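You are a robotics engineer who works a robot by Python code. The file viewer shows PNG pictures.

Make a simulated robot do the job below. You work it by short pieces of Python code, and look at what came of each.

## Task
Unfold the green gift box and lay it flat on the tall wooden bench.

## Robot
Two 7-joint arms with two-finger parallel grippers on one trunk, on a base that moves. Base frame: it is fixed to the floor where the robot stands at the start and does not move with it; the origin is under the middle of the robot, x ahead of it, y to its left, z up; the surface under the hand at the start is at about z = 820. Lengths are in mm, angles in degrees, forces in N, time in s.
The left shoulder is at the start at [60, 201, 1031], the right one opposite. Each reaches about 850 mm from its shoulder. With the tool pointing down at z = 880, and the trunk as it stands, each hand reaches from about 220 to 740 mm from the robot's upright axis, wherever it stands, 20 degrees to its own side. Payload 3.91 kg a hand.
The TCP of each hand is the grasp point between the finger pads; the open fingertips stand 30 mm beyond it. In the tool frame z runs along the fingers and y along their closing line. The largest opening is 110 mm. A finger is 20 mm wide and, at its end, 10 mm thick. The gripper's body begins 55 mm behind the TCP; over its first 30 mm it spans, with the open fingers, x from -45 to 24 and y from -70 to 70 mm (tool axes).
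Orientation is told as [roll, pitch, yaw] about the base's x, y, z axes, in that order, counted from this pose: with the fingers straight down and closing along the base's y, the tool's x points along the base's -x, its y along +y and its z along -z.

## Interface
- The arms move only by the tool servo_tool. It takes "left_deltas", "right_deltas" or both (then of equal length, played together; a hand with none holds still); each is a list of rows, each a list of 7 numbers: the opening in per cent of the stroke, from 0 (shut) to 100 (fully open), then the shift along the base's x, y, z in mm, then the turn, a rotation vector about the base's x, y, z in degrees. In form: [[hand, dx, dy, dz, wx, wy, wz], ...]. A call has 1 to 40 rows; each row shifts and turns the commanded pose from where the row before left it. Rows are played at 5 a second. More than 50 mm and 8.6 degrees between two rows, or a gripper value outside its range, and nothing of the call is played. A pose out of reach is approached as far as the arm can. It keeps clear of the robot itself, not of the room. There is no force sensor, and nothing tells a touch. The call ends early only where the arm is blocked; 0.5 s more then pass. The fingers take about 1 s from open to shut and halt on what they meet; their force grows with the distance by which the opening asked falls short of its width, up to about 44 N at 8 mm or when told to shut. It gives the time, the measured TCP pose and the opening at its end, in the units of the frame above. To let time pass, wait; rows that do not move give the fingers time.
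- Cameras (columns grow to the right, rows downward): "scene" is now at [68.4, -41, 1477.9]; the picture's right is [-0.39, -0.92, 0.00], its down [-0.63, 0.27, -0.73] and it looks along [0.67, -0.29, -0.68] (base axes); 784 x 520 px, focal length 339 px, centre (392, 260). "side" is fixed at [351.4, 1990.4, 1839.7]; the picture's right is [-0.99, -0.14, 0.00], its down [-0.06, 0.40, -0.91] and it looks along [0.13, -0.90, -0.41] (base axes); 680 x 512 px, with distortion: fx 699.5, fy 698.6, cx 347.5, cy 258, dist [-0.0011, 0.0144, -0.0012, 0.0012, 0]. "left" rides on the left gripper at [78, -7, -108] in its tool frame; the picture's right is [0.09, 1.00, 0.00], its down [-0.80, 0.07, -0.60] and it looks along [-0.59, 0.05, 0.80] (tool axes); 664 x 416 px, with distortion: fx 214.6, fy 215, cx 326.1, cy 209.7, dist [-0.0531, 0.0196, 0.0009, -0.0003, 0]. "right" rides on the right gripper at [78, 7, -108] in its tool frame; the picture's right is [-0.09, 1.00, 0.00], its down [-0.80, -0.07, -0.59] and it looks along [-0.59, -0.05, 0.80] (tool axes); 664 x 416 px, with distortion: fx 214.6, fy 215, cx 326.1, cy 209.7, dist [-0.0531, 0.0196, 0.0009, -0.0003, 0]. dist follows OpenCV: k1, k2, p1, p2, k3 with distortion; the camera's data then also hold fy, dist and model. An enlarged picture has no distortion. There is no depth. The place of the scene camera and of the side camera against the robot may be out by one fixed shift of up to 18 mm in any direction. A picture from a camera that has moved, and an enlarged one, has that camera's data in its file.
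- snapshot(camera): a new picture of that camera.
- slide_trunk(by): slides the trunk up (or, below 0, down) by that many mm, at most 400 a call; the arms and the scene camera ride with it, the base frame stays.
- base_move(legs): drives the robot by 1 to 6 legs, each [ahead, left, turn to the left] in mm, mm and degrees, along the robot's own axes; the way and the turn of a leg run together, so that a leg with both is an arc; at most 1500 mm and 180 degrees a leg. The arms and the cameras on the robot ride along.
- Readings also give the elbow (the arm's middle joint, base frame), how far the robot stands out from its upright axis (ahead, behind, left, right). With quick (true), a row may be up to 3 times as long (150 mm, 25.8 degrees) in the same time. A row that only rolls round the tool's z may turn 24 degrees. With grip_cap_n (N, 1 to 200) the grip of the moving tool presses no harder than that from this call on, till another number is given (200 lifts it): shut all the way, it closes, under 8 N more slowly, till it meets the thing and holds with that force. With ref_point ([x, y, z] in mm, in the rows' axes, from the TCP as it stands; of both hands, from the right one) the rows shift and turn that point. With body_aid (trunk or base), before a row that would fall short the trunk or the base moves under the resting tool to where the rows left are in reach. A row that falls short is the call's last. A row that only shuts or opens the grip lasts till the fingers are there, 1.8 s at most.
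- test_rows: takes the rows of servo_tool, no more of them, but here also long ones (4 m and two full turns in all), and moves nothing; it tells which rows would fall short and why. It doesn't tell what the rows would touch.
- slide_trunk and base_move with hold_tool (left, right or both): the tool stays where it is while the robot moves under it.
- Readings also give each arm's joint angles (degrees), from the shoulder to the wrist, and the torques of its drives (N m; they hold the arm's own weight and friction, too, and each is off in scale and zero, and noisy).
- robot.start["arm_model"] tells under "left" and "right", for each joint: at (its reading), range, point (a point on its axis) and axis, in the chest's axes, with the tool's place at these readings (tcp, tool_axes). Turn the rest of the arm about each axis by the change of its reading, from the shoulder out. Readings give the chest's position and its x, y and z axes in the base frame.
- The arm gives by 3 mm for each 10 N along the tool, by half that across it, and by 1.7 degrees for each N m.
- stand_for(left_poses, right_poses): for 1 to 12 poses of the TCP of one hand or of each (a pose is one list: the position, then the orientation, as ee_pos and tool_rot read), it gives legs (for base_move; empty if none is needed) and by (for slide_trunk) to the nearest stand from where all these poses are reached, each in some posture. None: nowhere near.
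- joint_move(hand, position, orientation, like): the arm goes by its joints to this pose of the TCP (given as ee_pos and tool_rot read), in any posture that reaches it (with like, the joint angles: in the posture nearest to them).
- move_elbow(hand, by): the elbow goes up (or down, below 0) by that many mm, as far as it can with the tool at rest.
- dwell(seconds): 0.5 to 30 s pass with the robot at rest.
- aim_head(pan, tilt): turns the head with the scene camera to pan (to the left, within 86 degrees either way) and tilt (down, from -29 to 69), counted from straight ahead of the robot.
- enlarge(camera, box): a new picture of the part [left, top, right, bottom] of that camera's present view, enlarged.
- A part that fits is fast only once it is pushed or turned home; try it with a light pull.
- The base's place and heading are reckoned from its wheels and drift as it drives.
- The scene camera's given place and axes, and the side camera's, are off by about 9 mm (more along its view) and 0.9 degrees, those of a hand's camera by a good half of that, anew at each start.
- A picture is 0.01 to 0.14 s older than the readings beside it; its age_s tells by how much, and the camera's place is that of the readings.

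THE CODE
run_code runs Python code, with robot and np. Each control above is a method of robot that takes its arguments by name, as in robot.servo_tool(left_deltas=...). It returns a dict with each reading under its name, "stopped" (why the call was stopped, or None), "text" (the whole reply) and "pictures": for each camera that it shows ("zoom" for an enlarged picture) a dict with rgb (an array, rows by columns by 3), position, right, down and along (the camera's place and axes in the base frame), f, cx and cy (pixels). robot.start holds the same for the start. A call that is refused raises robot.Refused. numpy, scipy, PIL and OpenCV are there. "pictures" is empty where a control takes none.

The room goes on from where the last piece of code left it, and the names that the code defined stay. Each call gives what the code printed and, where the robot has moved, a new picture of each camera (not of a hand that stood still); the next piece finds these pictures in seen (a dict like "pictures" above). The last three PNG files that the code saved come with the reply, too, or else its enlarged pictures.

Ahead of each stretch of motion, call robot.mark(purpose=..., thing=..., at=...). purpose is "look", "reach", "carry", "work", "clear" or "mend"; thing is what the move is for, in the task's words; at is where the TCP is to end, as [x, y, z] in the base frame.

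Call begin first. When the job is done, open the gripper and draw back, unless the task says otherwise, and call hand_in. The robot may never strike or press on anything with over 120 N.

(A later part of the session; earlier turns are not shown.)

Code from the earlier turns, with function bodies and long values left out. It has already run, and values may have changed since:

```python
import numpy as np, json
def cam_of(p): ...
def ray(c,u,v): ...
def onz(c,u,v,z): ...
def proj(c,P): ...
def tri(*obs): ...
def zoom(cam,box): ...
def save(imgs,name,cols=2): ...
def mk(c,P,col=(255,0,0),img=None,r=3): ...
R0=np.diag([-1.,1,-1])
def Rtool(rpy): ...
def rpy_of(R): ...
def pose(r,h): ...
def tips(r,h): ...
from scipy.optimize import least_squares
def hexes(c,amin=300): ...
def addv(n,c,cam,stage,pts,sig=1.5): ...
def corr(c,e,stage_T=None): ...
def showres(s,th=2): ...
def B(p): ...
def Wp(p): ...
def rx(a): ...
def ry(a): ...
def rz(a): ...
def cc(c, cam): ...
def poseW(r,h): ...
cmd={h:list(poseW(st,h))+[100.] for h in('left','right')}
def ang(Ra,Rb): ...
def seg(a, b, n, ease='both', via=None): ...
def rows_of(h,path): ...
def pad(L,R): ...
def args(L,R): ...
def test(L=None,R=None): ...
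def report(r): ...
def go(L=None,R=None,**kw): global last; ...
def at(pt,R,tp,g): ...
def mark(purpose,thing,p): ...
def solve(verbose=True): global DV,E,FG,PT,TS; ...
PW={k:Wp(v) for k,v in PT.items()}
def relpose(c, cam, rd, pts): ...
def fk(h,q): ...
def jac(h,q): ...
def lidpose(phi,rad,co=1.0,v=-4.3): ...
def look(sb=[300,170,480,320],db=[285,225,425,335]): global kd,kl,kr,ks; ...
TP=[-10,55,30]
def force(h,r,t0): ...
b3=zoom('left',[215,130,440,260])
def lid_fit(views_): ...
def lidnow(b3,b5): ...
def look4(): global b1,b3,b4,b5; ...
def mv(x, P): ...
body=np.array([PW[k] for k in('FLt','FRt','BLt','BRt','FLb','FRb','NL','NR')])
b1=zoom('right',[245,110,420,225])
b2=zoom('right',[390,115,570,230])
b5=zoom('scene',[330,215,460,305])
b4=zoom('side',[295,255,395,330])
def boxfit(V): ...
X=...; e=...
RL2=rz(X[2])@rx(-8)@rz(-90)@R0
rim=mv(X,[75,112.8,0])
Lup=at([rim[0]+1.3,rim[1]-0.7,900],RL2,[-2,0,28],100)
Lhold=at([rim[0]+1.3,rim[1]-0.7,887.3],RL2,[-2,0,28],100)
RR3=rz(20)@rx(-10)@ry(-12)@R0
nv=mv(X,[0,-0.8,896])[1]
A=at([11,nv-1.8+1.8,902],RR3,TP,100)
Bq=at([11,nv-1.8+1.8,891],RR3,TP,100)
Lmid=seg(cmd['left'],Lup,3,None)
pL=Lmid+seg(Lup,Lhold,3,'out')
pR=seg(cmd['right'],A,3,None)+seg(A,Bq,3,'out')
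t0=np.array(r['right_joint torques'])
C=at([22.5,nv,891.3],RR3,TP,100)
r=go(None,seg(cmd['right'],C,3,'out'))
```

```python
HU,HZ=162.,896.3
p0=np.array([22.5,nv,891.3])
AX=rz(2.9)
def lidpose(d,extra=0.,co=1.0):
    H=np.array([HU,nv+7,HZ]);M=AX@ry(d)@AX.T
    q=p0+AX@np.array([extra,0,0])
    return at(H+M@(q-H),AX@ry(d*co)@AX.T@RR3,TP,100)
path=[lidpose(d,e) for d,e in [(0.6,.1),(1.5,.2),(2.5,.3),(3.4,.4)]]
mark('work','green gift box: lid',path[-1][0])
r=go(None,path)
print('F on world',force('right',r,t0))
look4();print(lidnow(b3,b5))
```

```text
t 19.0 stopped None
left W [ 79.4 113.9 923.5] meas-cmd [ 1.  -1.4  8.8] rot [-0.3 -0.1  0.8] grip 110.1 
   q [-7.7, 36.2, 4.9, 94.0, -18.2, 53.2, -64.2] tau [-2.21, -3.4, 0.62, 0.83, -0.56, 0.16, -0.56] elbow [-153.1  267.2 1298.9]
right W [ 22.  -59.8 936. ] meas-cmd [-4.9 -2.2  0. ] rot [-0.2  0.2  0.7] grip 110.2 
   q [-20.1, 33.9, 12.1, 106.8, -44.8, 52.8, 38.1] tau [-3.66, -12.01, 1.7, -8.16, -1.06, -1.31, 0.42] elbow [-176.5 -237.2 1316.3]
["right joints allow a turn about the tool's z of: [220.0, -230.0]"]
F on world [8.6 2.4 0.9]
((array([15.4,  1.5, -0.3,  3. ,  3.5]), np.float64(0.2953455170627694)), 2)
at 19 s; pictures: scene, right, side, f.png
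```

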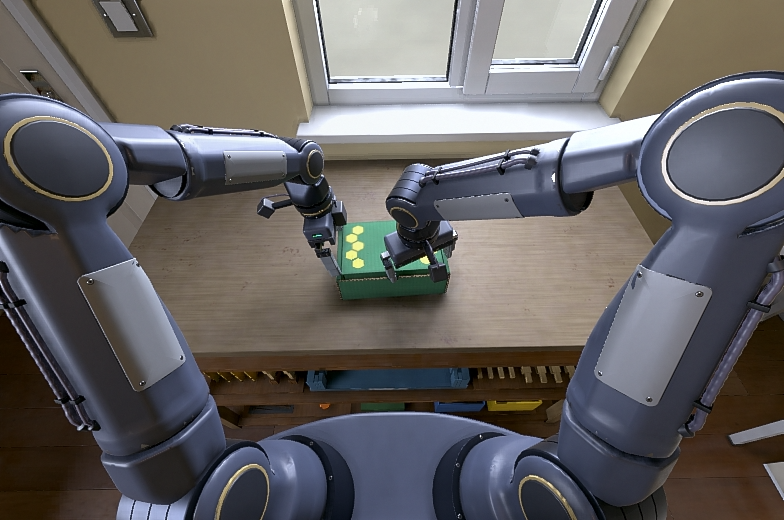

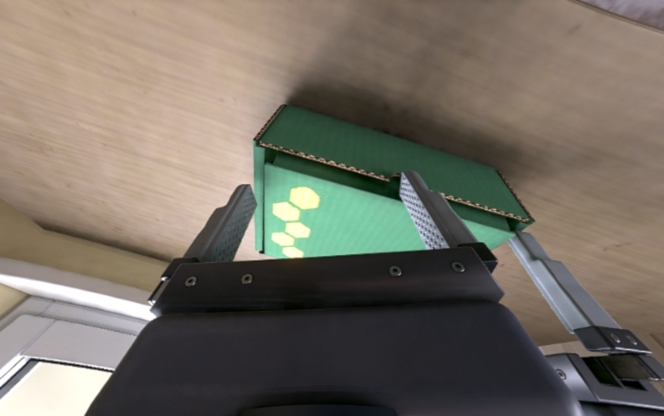

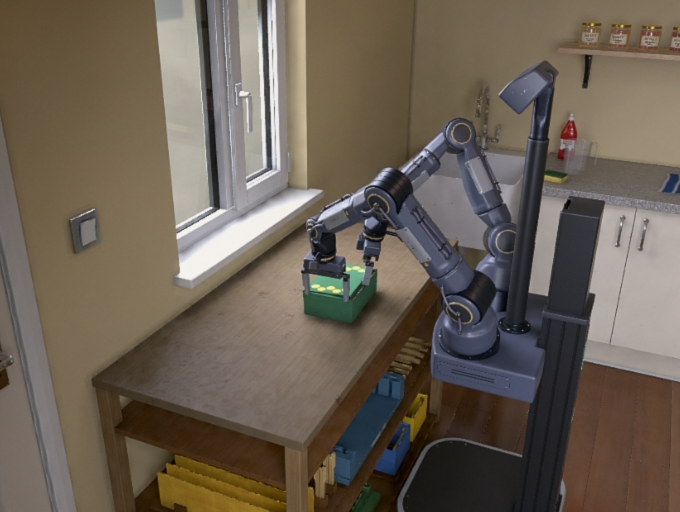

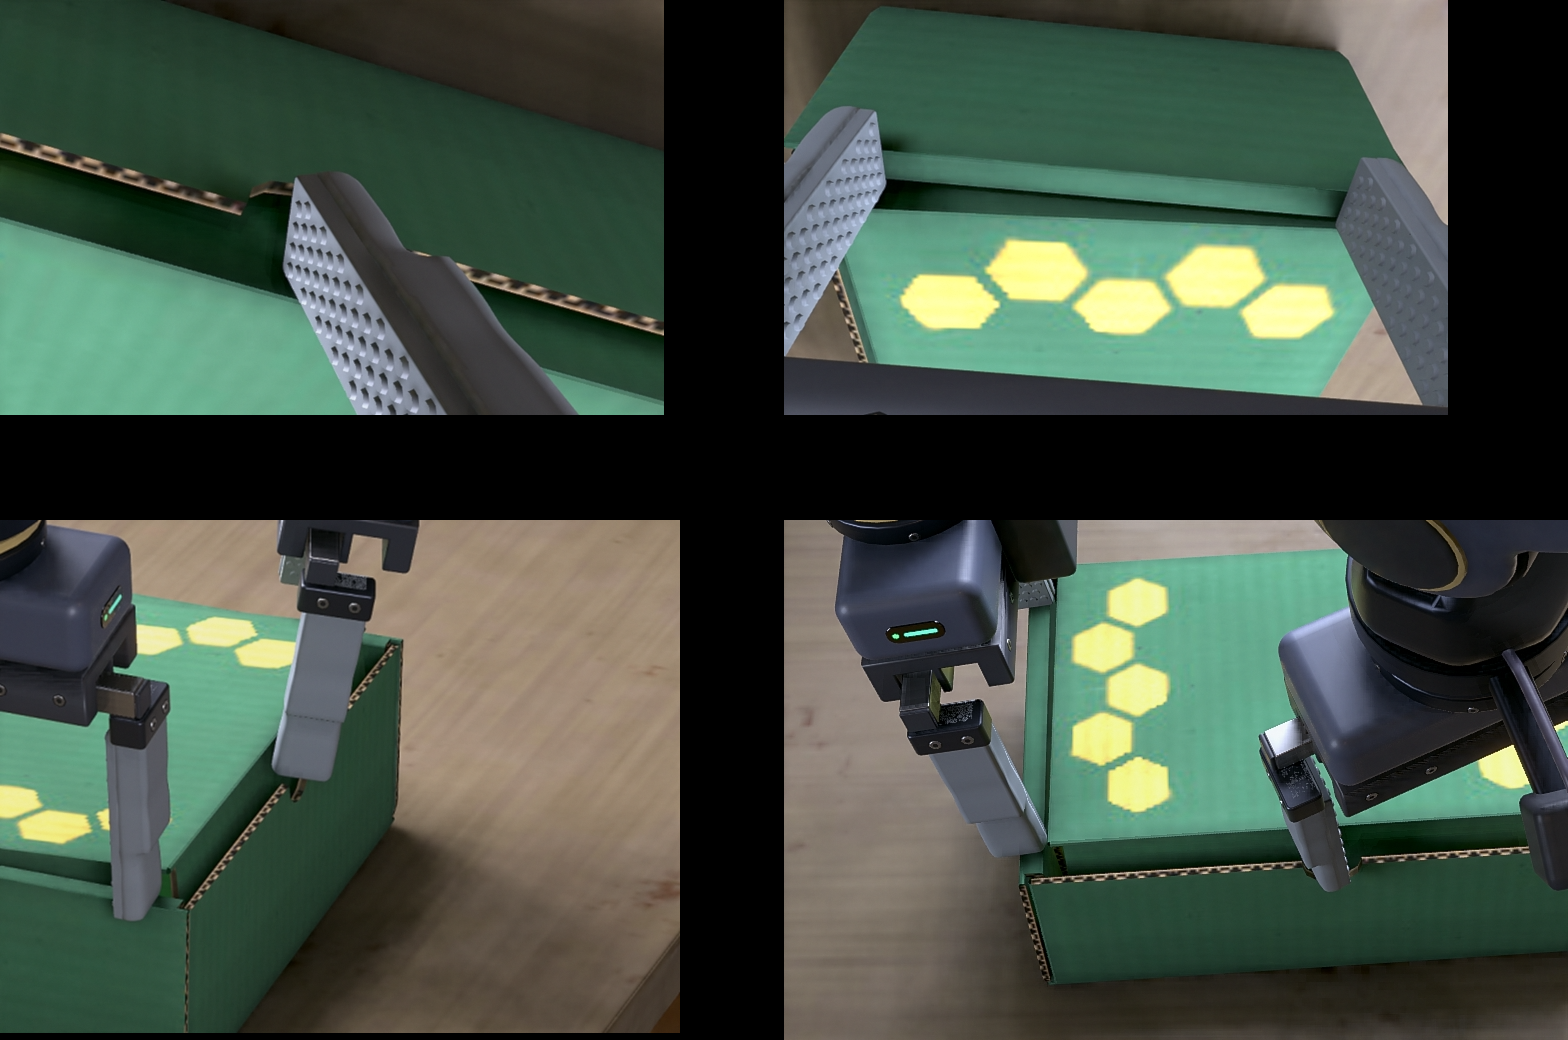

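```python
path=[lidpose(d,e) for d,e in [(5.5,.4),(8.5,.4),(12,.3),(15.5,.2),(19,.1),(22.5,0),(26,-.2),(29,-.3),(31,-.4)]]
mark('work','green gift box: lid',path[-1][0])
r=go(None,path)
print('F on world',force('right',r,t0))
b1=zoom('right',[215,70,560,260]);b3=zoom('left',[170,110,480,300]);b4=zoom('side',[290,235,410,330]);b5=zoom('scene',[305,180,485,310])
save([b1,b3,b4,b5],'f.png')
```

```text
t 21.3 stopped None
left W [ 79.5 113.9 923.5] meas-cmd [ 1.1 -1.3  8.8] rot [-0.4 -0.1  0.8] grip 110.1 
   q [-7.7, 36.0, 4.9, 94.2, -18.2, 53.2, -64.2] tau [-2.0, -3.25, 0.11, 0.86, -0.69, 0.06, -0.53] elbow [-156.2  267.7 1296.7]
right W [ 57.5 -58.6 996.9] meas-cmd [-2.7 -2.8  1.1] rot [ 0.1 -0.2  0.2] grip 110.2 
   q [-15.3, 45.8, 16.4, 73.1, -25.7, 91.5, 15.6] tau [-5.67, -14.17, 2.23, -5.56, 0.05, 0.32, 0.03] elbow [-119.1 -225.9 1274.9]
["right joints allow a turn about the tool's z of: [210.0, -210.0]"]
F on world [0.4 0.3 7.3]
at 21 s; pictures: scene, right, side, f.png
```

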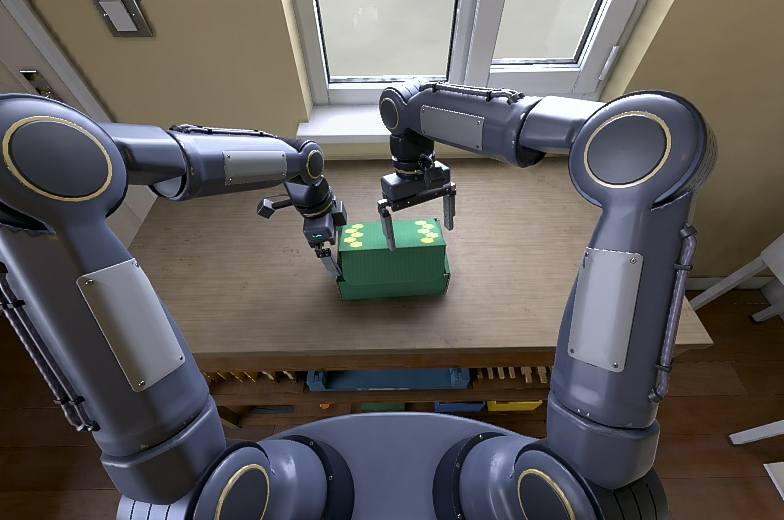

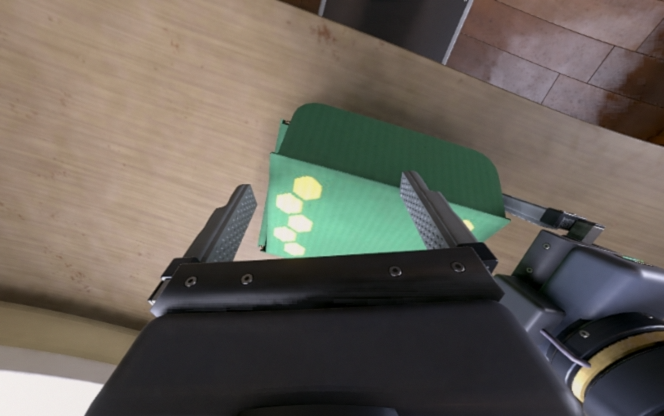

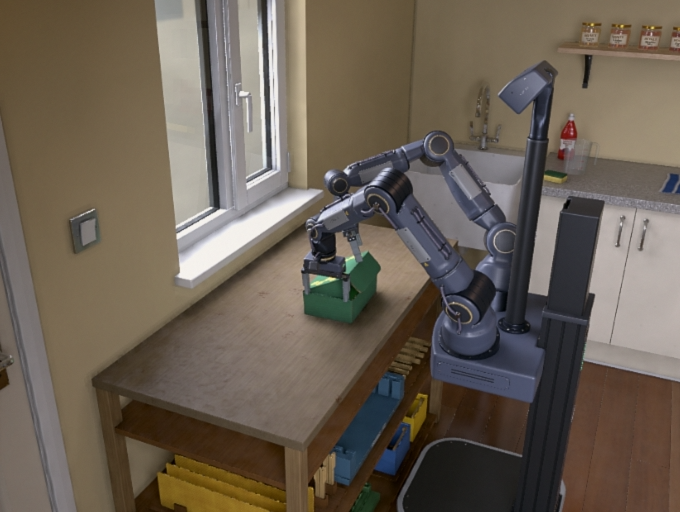

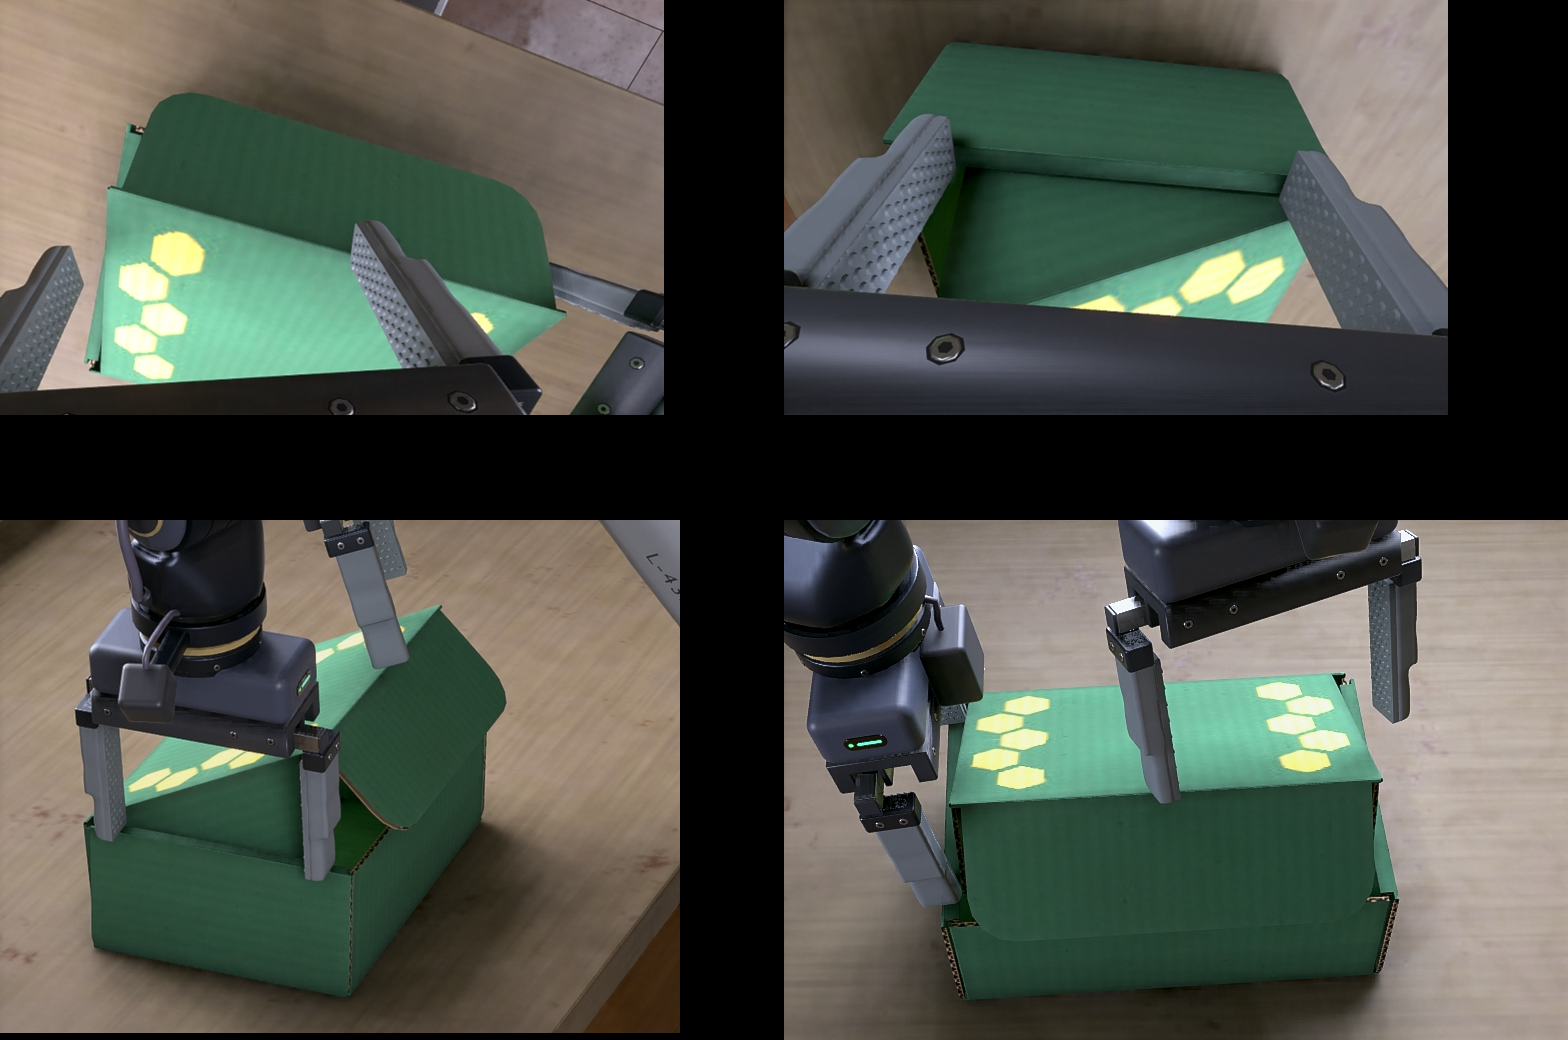

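```python
c_r,c_l,c_d,c_s=cc(b1,'right'),cc(b3,'left'),cc(b4,'side'),cc(b5,'scene')
print('lid R corner',tri((c_r,107,188),(c_d,440,86),(c_s,598,258)))
print('lid L corner',tri((c_r,565,313),(c_s,165,285)))
print('flap root R',tri((c_r,123,190),(c_s,590,262)))
print('flap tip R',tri((c_r,195,93),(c_s,548,403)))
print('flap tip L',tri((c_r,505,183),(c_s,226,421),(c_d,402,308)))
print('FRt',tri((c_r,129,124),(c_s,614,374)))
print('FLt',tri((c_d,352,354),(c_s,158,404),(c_l,100,140)))
print('BLt',tri((c_d,84,304),(c_l,535,151)))
print(hexes(b5));print(hexes(b1,100))
hs=hexes(b5)
print(lid_fit([(c_s,[('L1',(237,257)),('L2',(211,239)),('L3',(241,220)),('L4',(216,202)),('L5',(243,185)),('R1',(521,242)),('R2',(540,221)),('R3',(506,205)),('R4',(525,187)),('R5',(493,171))]),(c_r,[('R1',(177,254)),('R2',(143,281)),('R3',(164,319)),('R4',(136,339)),('R5',(153,367))])]))
p,R=poseW(last,'right');print(p+R@[-10,55,28])
```

```text
lid R corner (array([  40.2, -107.9,  960.2]), [1.4, 1.1, 0.6])
lid L corner (array([ 30.6,  96.7, 959.3]), [0.2, 0.2])
flap root R (array([  40.5, -103.2,  956.8]), [1.9, 1.9])
flap tip R (array([ -7.8, -86.6, 909. ]), [1.7, 1.7])
flap tip L (array([-14.8,  72.2, 912.5]), [1.8, 2.2, 2.4])
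FRt (array([  15.6, -119.9,  897.5]), [1.4, 1.4])
FLt (array([  2.9, 106.1, 897.8]), [0.8, 0.6, 0.3])
BLt (array([143. , 127.9, 905.1]), [5.7, 5.7])
[(np.float64(210.4), np.float64(239.1), 690), (np.float64(520.7), np.float64(240.8), 794), (np.float64(236.3), np.float64(257.3), 767)]
[(np.float64(177.1), np.float64(253.2), 1827), (np.float64(482.9), np.float64(321.4), 198)]
(array([18.2,  1.7, -2.7,  2.8, 26.1]), np.float64(1.2412484450606847))
[ 37.4  -7.5 967.2]
at 21 s; pictures: none, as the robot has not moved
```

```python
def onplane(c,u,v,P0,n):
    o,d=ray(c,u,v);n=np.array(n,float);return o+d*((np.array(P0)-o)@n)/(d@n)
XB=np.array([10.,-2.3,3.1])   # box pose now
def toBox(P,x=None):
    x=XB if x is None else x
    c=np.array([75,0,0.]);return (np.asarray(P,float)-c-np.array([x[0],x[1],0]))@rz(x[2])+c
k1=zoom('left',[225,150,325,270]);k2=zoom('side',[330,255,390,310]);k3=zoom('scene',[420,225,470,300])
save([k1,k2,k3],'f.png')
nv_=rz(XB[2])@[0,1,0]
for uv in [(181,168),(156,290),(190,170),(500,200)]:
    print(uv,toBox(onplane(c_l,*uv,mv(XB,[75,102,900]),nv_)))
for P in ([40.2,-107.9,960.2],[30.6,96.7,959.3],[-7.8,-86.6,909],[-14.8,72.2,912.5],[15.6,-119.9,897.5],[2.9,106.1,897.8]): print(toBox(P))
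```

```text
(181, 168) [ 22.7 102.  895.8]
(156, 290) [ 29.4 102.  946. ]
(190, 170) [ 25.9 102.  896.5]
(500, 200) [133.3 102.  899.2]
[  24.6 -103.   960.2]
[ 26.  101.8 959.3]
[-22.2 -79.2 909. ]
[-20.6  79.8 912.5]
[  -0.7 -113.7  897.5]
[ -1.1 112.7 897.8]
at 21 s; pictures: f.png
```

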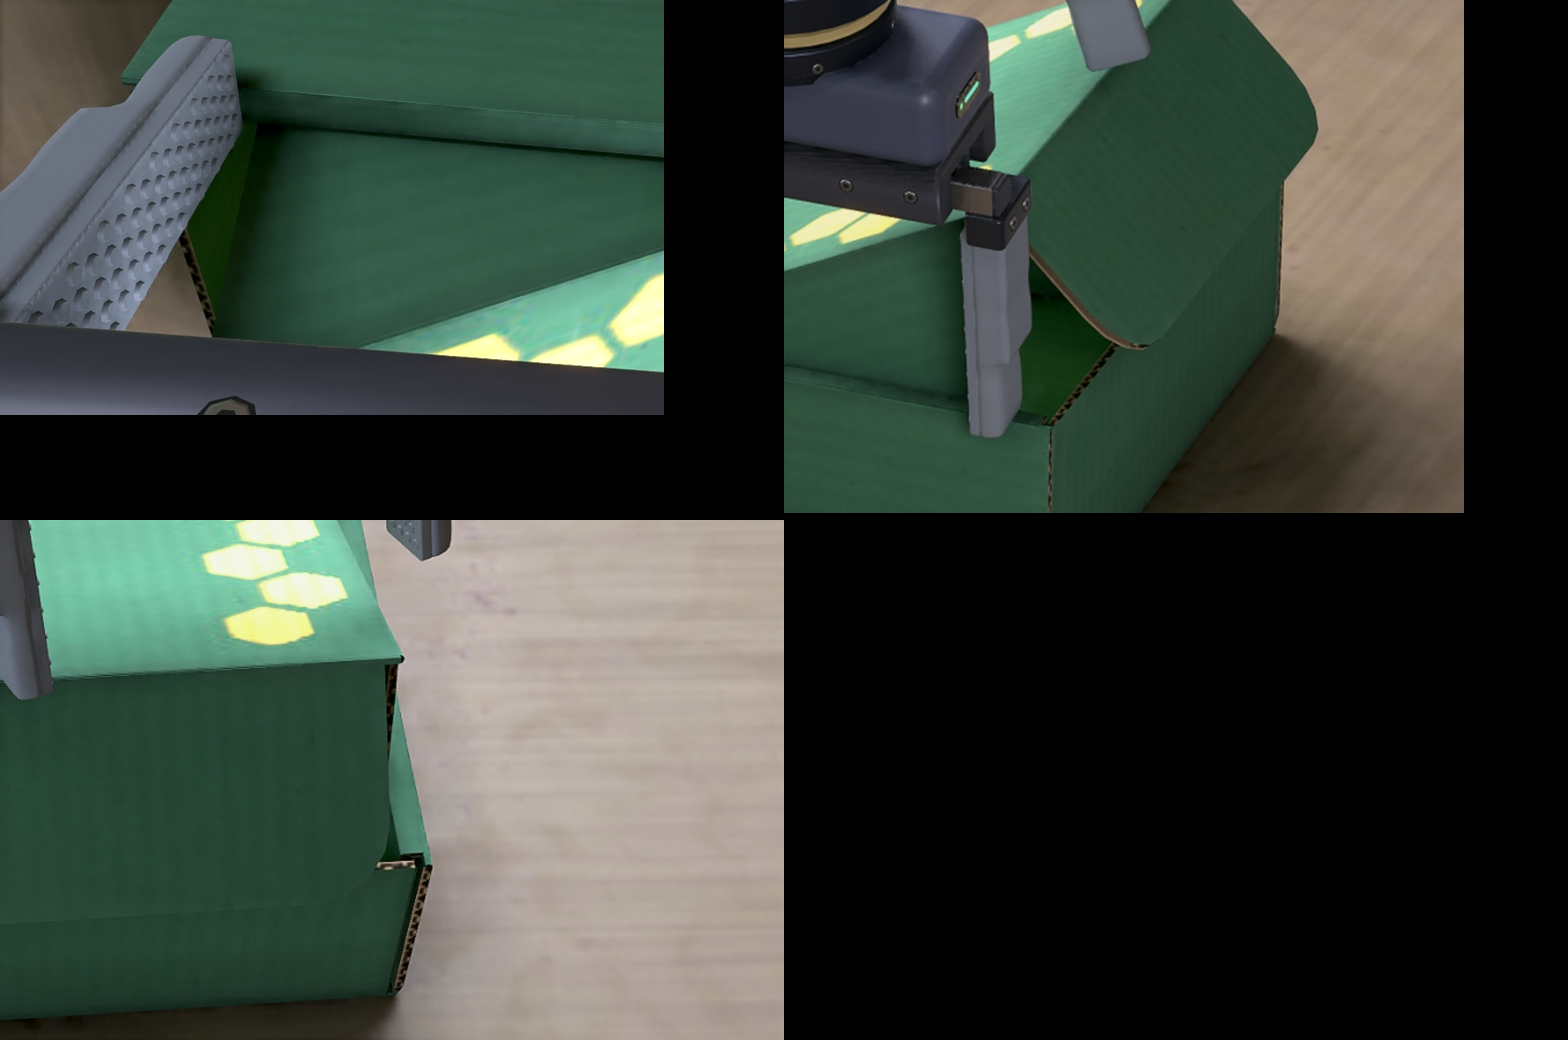

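```python
def gboxes(g):
    w=g*1.102/2;Bx=[]
    for s in(-1,1):
        for x,t,z0,z1 in((10,10,3,29),(11,15,-42,3),(12,17,-60,-42)):
            Bx.append(((-x,min(s*w,s*(w+t)),z0),(x,max(s*w,s*(w+t)),z1)))
    Bx+=[((-24,-70,-115),(24,70,-55)),((-45,-28,-122),(-24,28,-62)),((-40,-40,-245),(40,40,-115)),((62,-24,-138),(104,24,-96)),((30,-12,-142),(80,12,-122))]
    return np.array(Bx,float)
GN=['tip-','mid-','base-','tip+','mid+','base+','body','sidebox','wrist','cam','camarm']
def clear(ps,pts,skip=()):
    q=(pts-ps[0])@ps[1];Bx=gboxes(ps[2])
    c=Bx.mean(1);h=(Bx[:,1]-Bx[:,0])/2
    d=np.abs(q[None]-c[:,None])-h[:,None]
    sd=np.linalg.norm(np.maximum(d,0),axis=2)+np.minimum(d.max(2),0)
    m=sd.min(1)
    for k in skip: m[GN.index(k)]=1e9
    i=m.argmin();return round(float(m[i]),1),GN[i]
def gpts(ps):
    Bx=gboxes(ps[2]);L=[]
    for lo,hi in Bx:
        n=np.maximum(2,((hi-lo)/15).astype(int)+1)
        L.append(np.stack(np.meshgrid(*[np.linspace(lo[i],hi[i],n[i]) for i in range(3)]),-1).reshape(-1,3))
    return np.vstack(L)@ps[1].T+ps[0]
def quad(a,b,c,d,st=4.):
    a,b,c,d=[np.array(x,float) for x in(a,b,c,d)]
    n=int(max(np.linalg.norm(b-a),np.linalg.norm(c-d))/st)+2;m=int(max(np.linalg.norm(d-a),np.linalg.norm(c-b))/st)+2
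    s,t=np.meshgrid(np.linspace(0,1,n),np.linspace(0,1,m));s=s.reshape(-1,1);t=t.reshape(-1,1)
    return (1-t)*((1-s)*a+s*b)+t*((1-s)*d+s*c)
LH=np.array([154.5,0,896.3]);LL=142.3
def lidpts(phi,al,wl=90,wr=90):
    d=np.array([-np.cos(np.radians(phi)),0,np.sin(np.radians(phi))]);n=np.array([-np.sin(np.radians(phi)),0,-np.cos(np.radians(phi))]);y=np.array([0,1.,0])
    F=LH+LL*d;fd=np.cos(np.radians(al))*d+np.sin(np.radians(al))*n
    P=[quad(LH-102*y,LH+102*y,F+102*y,F-102*y),quad(F-97*y,F+97*y,F+97*y+68*fd,F-97*y+68*fd)]
    for s,w in((1,wl),(-1,wr)):
        wd=np.cos(np.radians(w))*s*y+np.sin(np.radians(w))*n
        a=LH+s*101*y+6*d;b=F+s*101*y-6*d
        P.append(quad(a,b,b+66*wd-20*d,a+66*wd+20*d))
    return np.vstack(P)
def shell():
    P=[quad([0,-113,824],[0,113,824],[0,113,896],[0,-113,896]),quad([148,-113,824],[148,113,824],[156,113,896],[156,-113,896])]
    for v in(-114,-104,104,114):P.append(quad([0,v,824],[149,v,824],[149,v,897],[0,v,897]))
    return np.vstack(P)
def flappose(phi,al,v=-88.,g=0,s=44.,off=0.,x=None):
    x=XB if x is None else x
    a=np.radians(phi);b=np.radians(phi-al)
    fd=np.array([-np.cos(b),0,np.sin(b)]);zt=np.array([0,1.,0]);yt=np.cross(zt,fd)
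    p=LH+LL*np.array([-np.cos(a),0,np.sin(a)])+s*fd+off*yt+np.array([0,v,0])
    return [mv(x,p),rz(x[2])@np.stack([fd,yt,zt],1),g]
PHI0=25.6;AL0=25.6+46
Rpre=flappose(PHI0,AL0,v=-150,g=18)
pR=seg(cmd['right'],Rpre,17,via=[[60,-110,1075],[10,-215,990]])
for i,p in enumerate(pR): p[2]=100+(18-100)*min(1,(i+1)/10)
obst=mv(XB,np.vstack([lidpts(PHI0,AL0),shell()]))
print([clear(p,obst) for p in pR]);print(min(gpts(p)[:,2].min() for p in pR))
print([clear(flappose(PHI0,AL0,v=v,g=18),obst) for v in(-130,-110,-88)])
RL3=rz(3.0)@rx(-27)@rz(-90)@R0
pm,Rm=poseW(last,'left');cpt=pm+Rm@[-1,0,28];print('left contact',cpt,toBox(cpt))
Lhold2=at(cpt+[1.2,0,-3.8],RL3,[-1,0,28],100)
pL=seg(cmd['left'],Lhold2,5)
arc=[flappose(*a) for a in zip(np.linspace(PHI0,110,22),np.linspace(AL0,-15,22))][1:]
test(pL,pR+[flappose(PHI0,AL0,v=v,g=18) for v in(-120,-88)]+arc)
```

```text
[(18.0, 'tip+'), (28.9, 'tip+'), (33.8, 'tip-'), (36.6, 'tip-'), (38.5, 'tip-'), (39.9, 'tip-'), (40.6, 'tip-'), (40.8, 'tip-'), (40.6, 'tip-'), (40.5, 'tip-'), (40.9, 'tip-'), (41.2, 'tip-'), (41.2, 'tip-'), (38.8, 'tip-'), (28.6, 'tip-'), (19.0, 'tip-'), (10.8, 'tip-')]
834.6517107133858
[(8.2, 'tip-'), (4.4, 'mid-'), (4.4, 'mid-')]
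left contact [ 79.7 108.9 895.9] [ 75.8 111.3 895.9]
left_deltas 40 max step 1.9 4.7
right_deltas 40 max step 32.0 8.1
every row is in reach
at 21 s; pictures: scene, side
```

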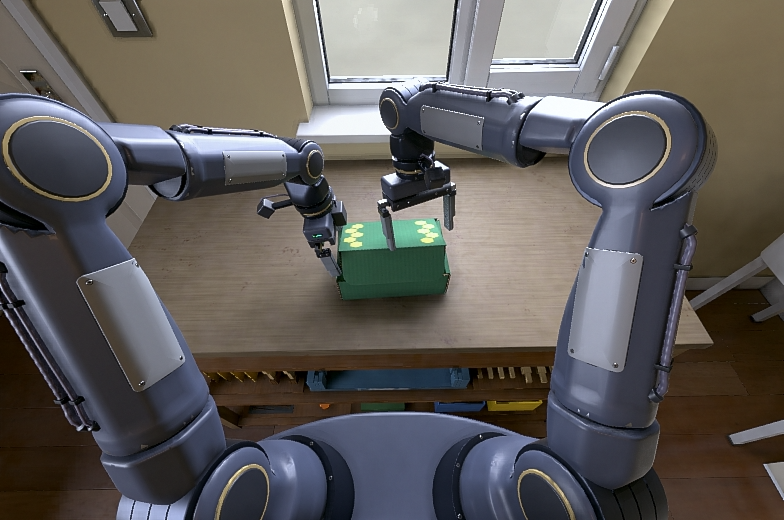

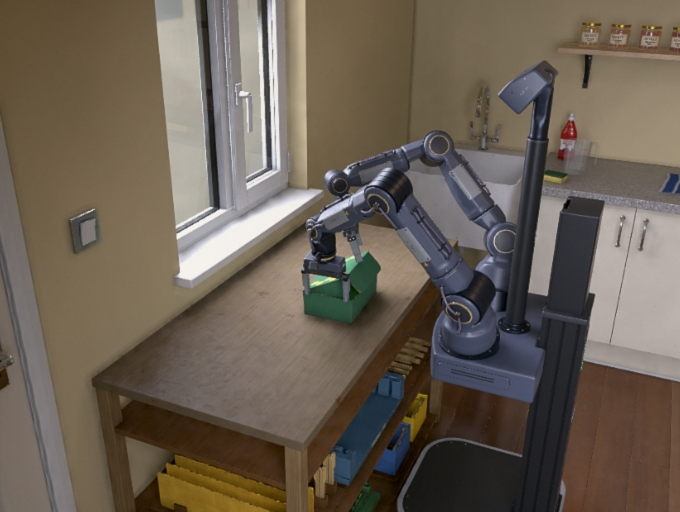

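```python
_fp=flappose
def flappose(phi,al,v=-88.,g=0,s=45.,off=0.,x=None):
    p=_fp(phi,al,v,g,s,off,x);p[1]=p[1]@ry(8);return p
Rpre=flappose(PHI0,AL0,v=-150,g=18,s=37)
print(Rpre[1].round(2))
pR=seg(cmd['right'],Rpre,17,via=[[60,-110,1075],[10,-215,990]])
for i,p in enumerate(pR): p[2]=100+(18-100)*min(1,(i+1)/10)
print(min(clear(p,obst) for p in pR),min(gpts(p)[:,2].min() for p in pR),clear(flappose(PHI0,AL0,g=18),obst))
mark('reach','green gift box: tuck flap',Rpre[0])
r=go(pL,pR)
```

```text
[[-0.7 -0.7 -0.1]
 [-0.2 -0.   1. ]
 [-0.7  0.7 -0.1]]
(13.5, 'tip-') 850.0259721896285 (3.9, 'mid-')
t 25.0 stopped None
left W [ 79.1 121.6 920.3] meas-cmd [-1.2 -0.8  3.7] rot [ 0.3 -0.2 -0.3] grip 110.1 
   q [10.0, 34.9, 15.7, 97.0, -3.2, 47.3, -82.3] tau [-4.0, -9.19, 2.05, -2.11, -0.04, -0.43, 0.15] elbow [-159.8  325.5 1281.3]
right W [  17.4 -158.2  931.2] meas-cmd [-1.2 -2.1  0. ] rot [0.2 0.1 0.1] grip 19.9 
   q [51.8, 56.4, 42.3, 95.4, 23.0, 72.0, -80.6] tau [-4.27, -14.76, 4.83, -0.8, 0.94, 0.74, 0.0] elbow [-181.3 -471.8 1131.5]
["left joints allow a turn about the tool's z of: [130.0, -300.0]", "right joints allow a turn about the tool's z of: [280.0, -150.0]"]
at 25 s; pictures: scene, right, left, side
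```

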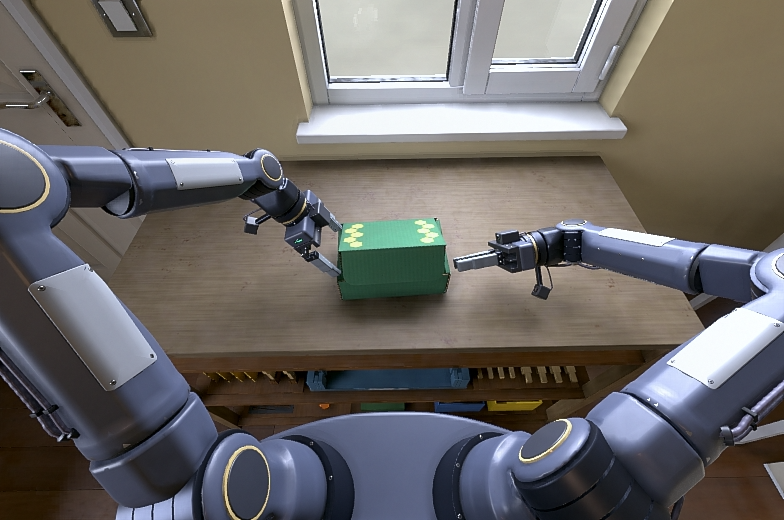

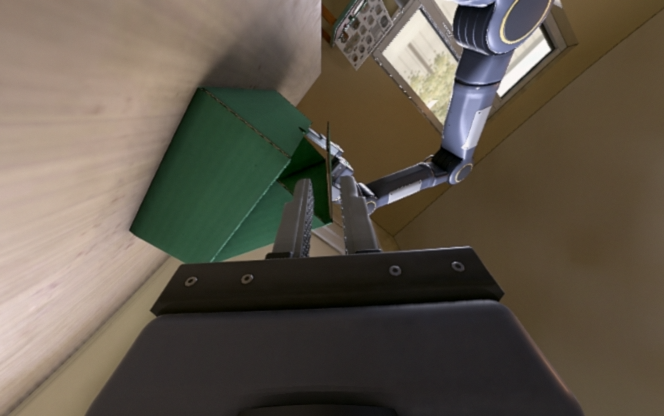

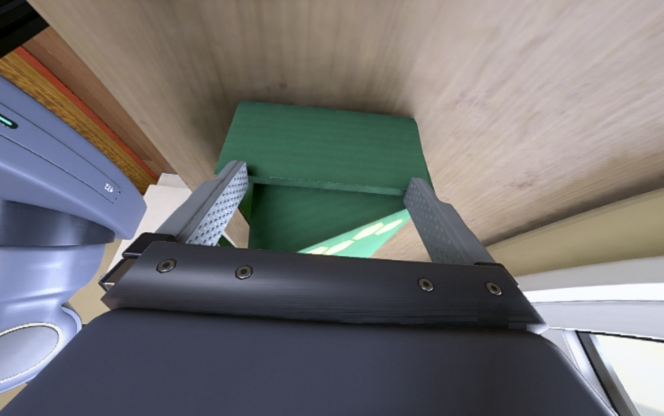

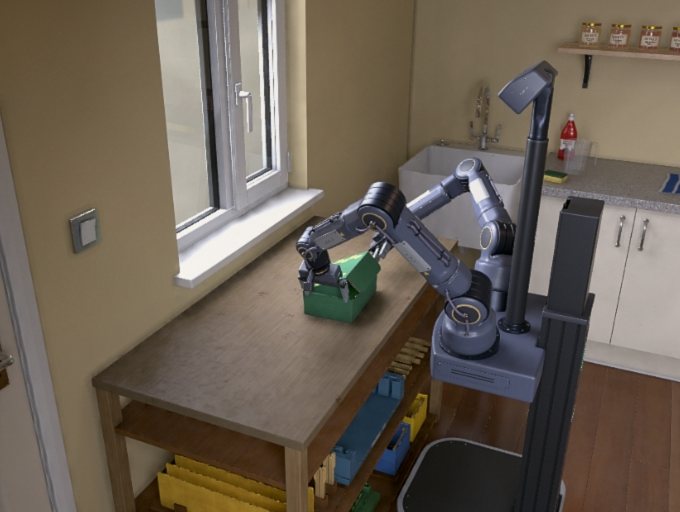

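```python
k1=zoom('right',[235,105,395,245]);k2=zoom('scene',[320,205,500,310]);k3=zoom('right',[120,75,350,275])
b=np.radians(PHI0-AL0);fd=np.array([-np.cos(b),0,np.sin(b)]);F=LH+LL*np.array([-np.cos(np.radians(PHI0)),0,np.sin(np.radians(PHI0))])
Pm=mv(XB,np.array([F+[0,-97,0],F+[0,-102,0],F+[0,-97,0]+45*fd,F+[0,-77,0]+68*fd,F+[0,77,0]+68*fd,F+[0,97,0],[-1,-114,897],[-1,113,897],[-1,-114,824],[149,-114,824],[149,-114,897],LH+[0,-102,0]]))
save([mk(cc(k1,'right'),Pm),mk(cc(k2,'scene'),Pm),mk(cc(k3,'right'),Pm)],'f.png')
```

```text
at 25 s; pictures: f.png
```

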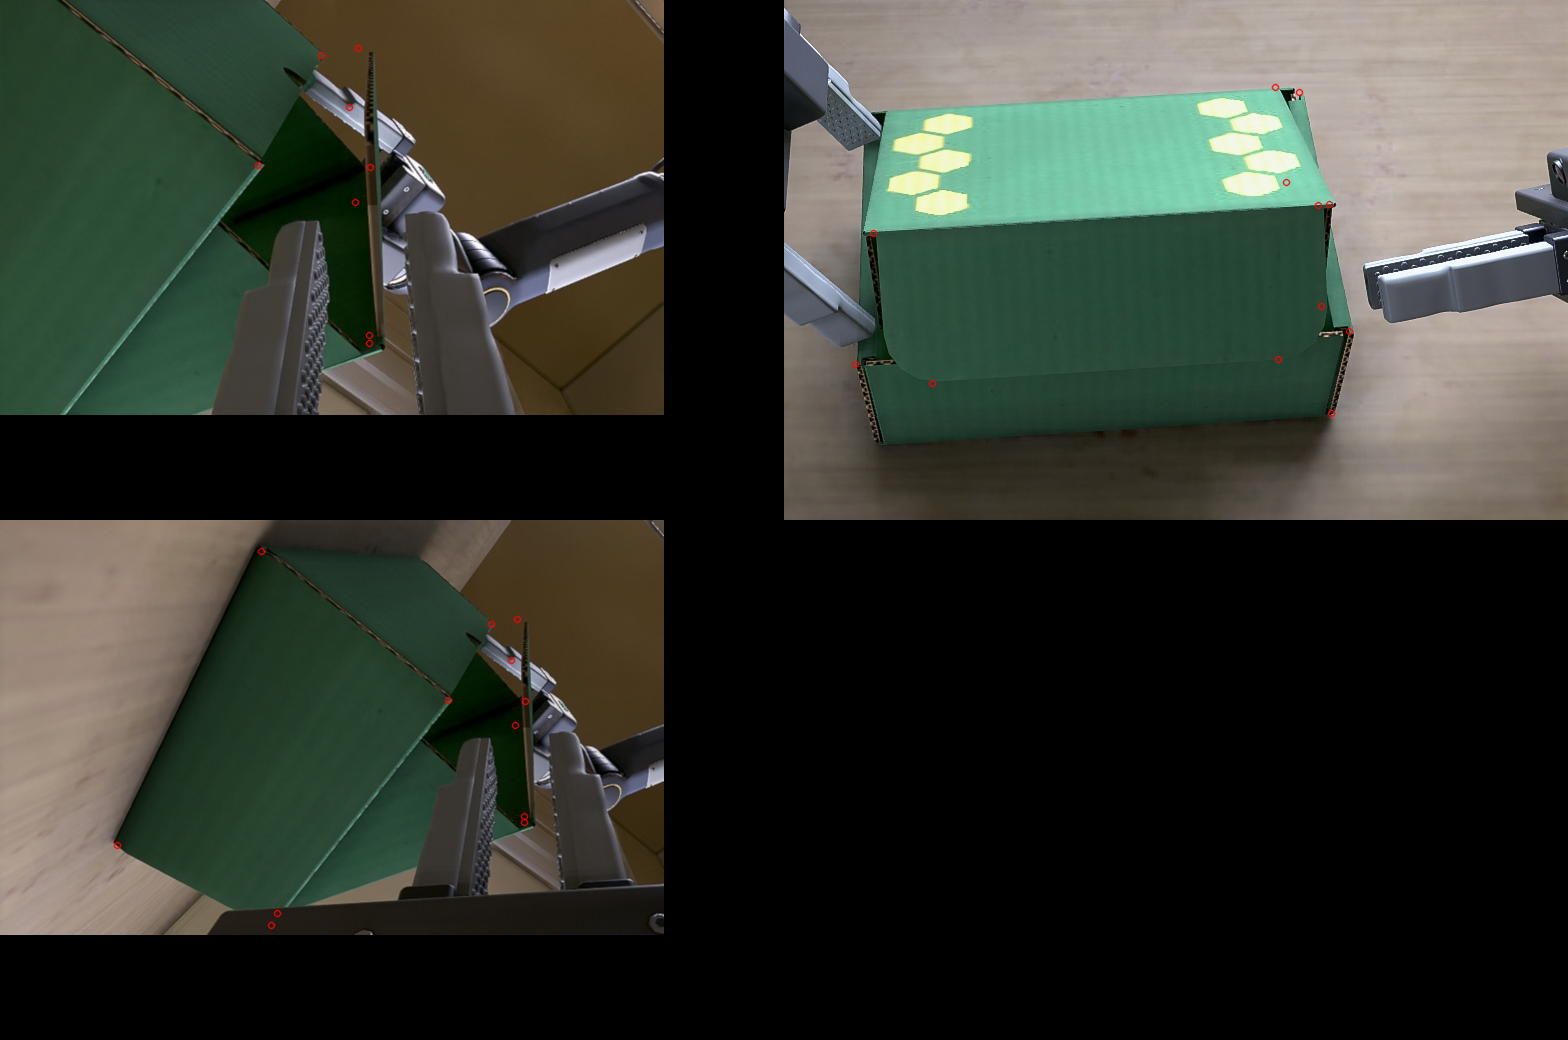

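```python
cmd['right'][0]=cmd['right'][0]+[-1.6,-1.7,0.2];cmd['left'][0]=cmd['left'][0]+[-1.3,0,-0.2]
LH=np.array([154.,0,896.5]);LL=143.2;AL0=69.
G=flappose(PHI0,AL0,g=18)
G0=flappose(PHI0,AL0,g=0)
mark('reach','green gift box: tuck flap',G[0])
r=go(None,seg(cmd['right'],G,4,'out')+[G0],grip_cap_n=25)
def swing(t): return flappose(PHI0+(116-PHI0)*t,AL0+(-20-AL0)*t)
T1=np.array([.02,.06,.105,.15,.195,.24,.285,.33,.375,.42,.465,.5])
T2=np.array([.53,.575,.62,.665,.71,.755,.8,.845,.89,.935,.975,1])
test(None,[swing(t) for t in np.r_[T1,T2]])
if r['right_grip_width']>0.3 or True:
    k1=zoom('right',[235,105,395,245]);k2=zoom('scene',[320,205,500,310]);save([k1,k2],'f.png')
```

```text
t 27.8 stopped None
left W [ 79.2 121.8 920. ] meas-cmd [ 0.3 -0.7  3.6] rot [-0.4 -0.2 -0.2] grip 110.2 
   q [10.6, 34.9, 16.1, 97.2, -2.6, 47.0, -82.9] tau [-3.51, -9.82, 2.22, -1.54, -0.23, 0.13, -0.05] elbow [-160.5  329.8 1279.4]
right W [  8.5 -94.7 928.1] meas-cmd [ 1.5 -0.   0.6] rot [-0.1 -0.2  0.3] grip 2.0 
   q [46.8, 58.4, 43.0, 101.4, 25.6, 61.6, -79.6] tau [-4.4, -12.75, 4.98, 0.13, 1.08, 0.26, -0.02] elbow [-156.4 -460.5 1124.8]
["right joints allow a turn about the tool's z of: [280.0, -160.0]"]
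right_deltas 24 max step 16.5 8.1
every row is in reach
at 28 s; pictures: scene, right, side, f.png
```

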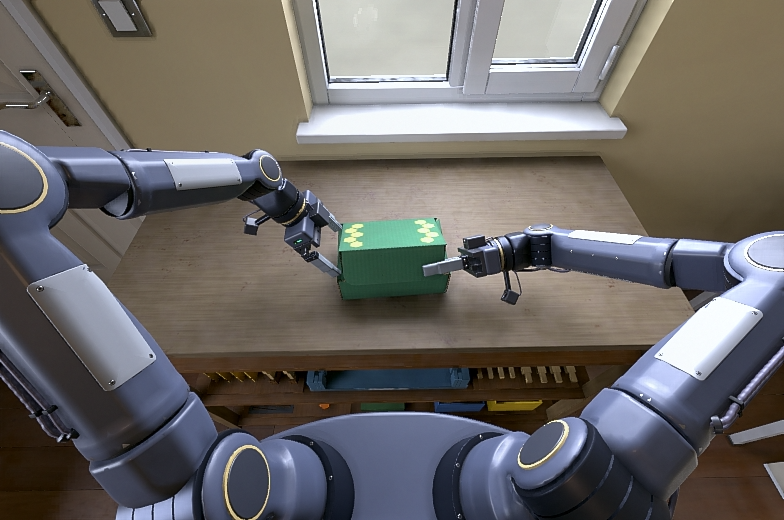

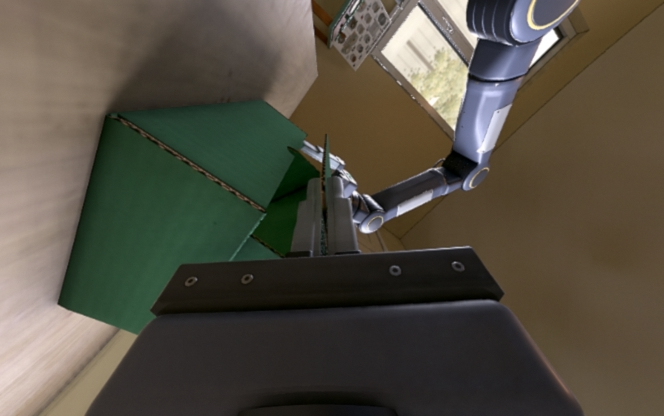

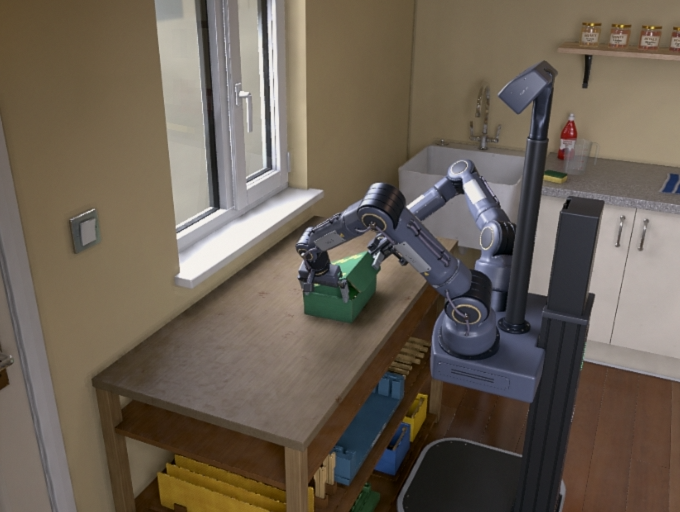

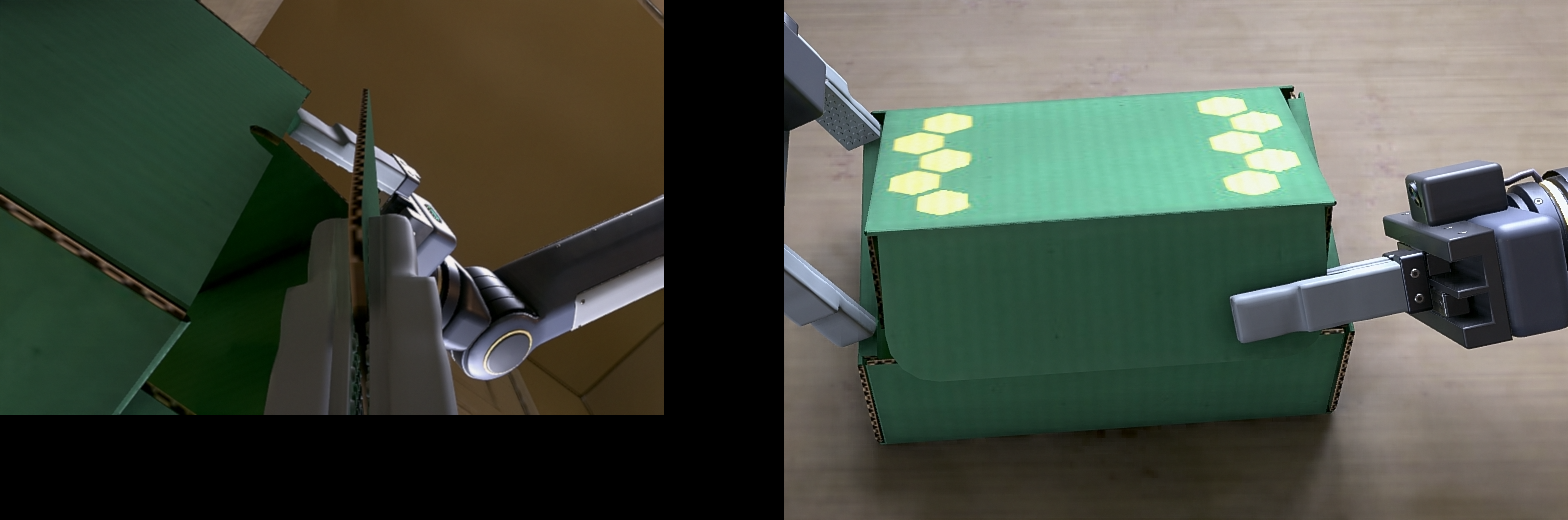

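```python
path=[swing(t) for t in T1]
mark('work','green gift box: lid and tuck flap',swing(1)[0])
r=go(None,path)
def look(sb=[270,140,530,315],db=[265,200,435,330]):
    global ks,kd
    ks=zoom('scene',sb);kd=zoom('side',db);save([ks,kd],'f.png')
look()
```

```text
t 30.6 stopped None
left W [ 79.3 122.1 920. ] meas-cmd [ 0.3 -0.4  3.6] rot [-0.5 -0.3 -0.2] grip 110.2 
   q [10.7, 34.8, 16.2, 97.2, -2.5, 47.0, -82.9] tau [-3.74, -9.03, 1.79, -1.83, -0.21, 0.1, -0.05] elbow [-160.5  329.8 1279.4]
right W [  92.7  -91.1 1062.4] meas-cmd [ 2.1 -1.  -1.9] rot [-0.   0.5  0.2] grip 2.3 
   q [28.9, 49.2, 31.4, 84.0, 50.2, 81.1, 15.5] tau [-5.31, -15.5, 4.92, -3.32, 1.13, 0.81, 0.07] elbow [-128.8 -392.6 1197.2]
["right joints allow a turn about the tool's z of: [160.0, -260.0]"]
at 31 s; pictures: scene, right, side, f.png
```

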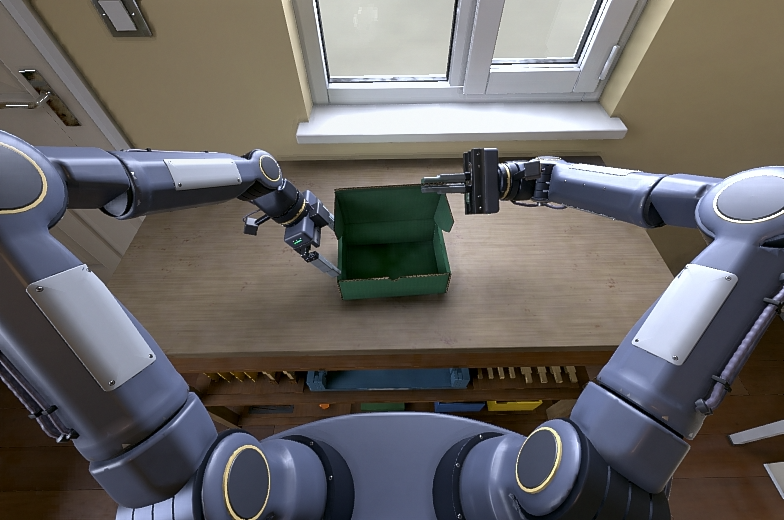

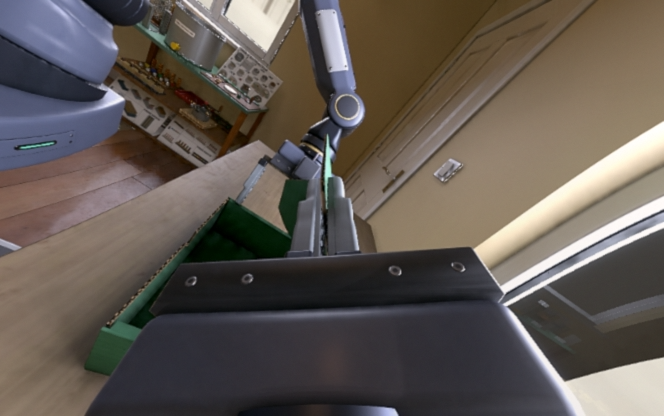

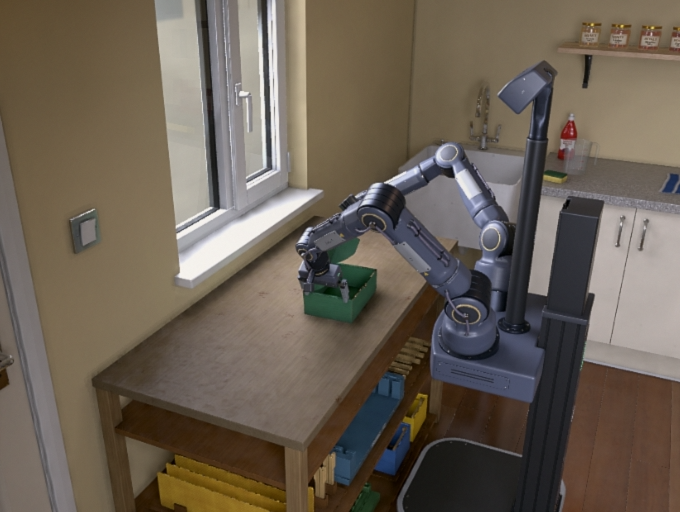

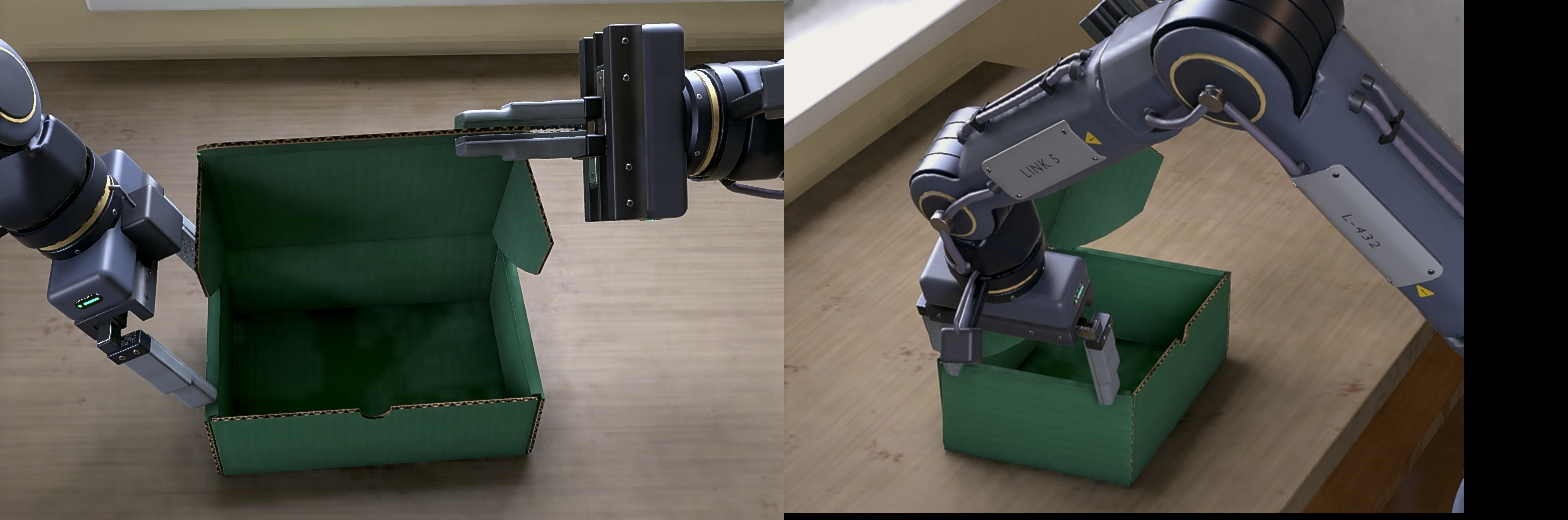

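```python
k2=zoom('scene',[325,180,470,310]);k3=zoom('side',[295,250,395,330])
Pm=mv(XB,np.array([[-1,-114,897],[-1,113,897],[-1,-114,824],[-1,113,824],[149,-114,897],[149,113,824],LH+[0,-102,0],LH+[0,102,0]]))
save([mk(cc(k2,'scene'),Pm),mk(cc(k3,'side'),Pm)],'f.png')
```

```text
at 31 s; pictures: f.png
```

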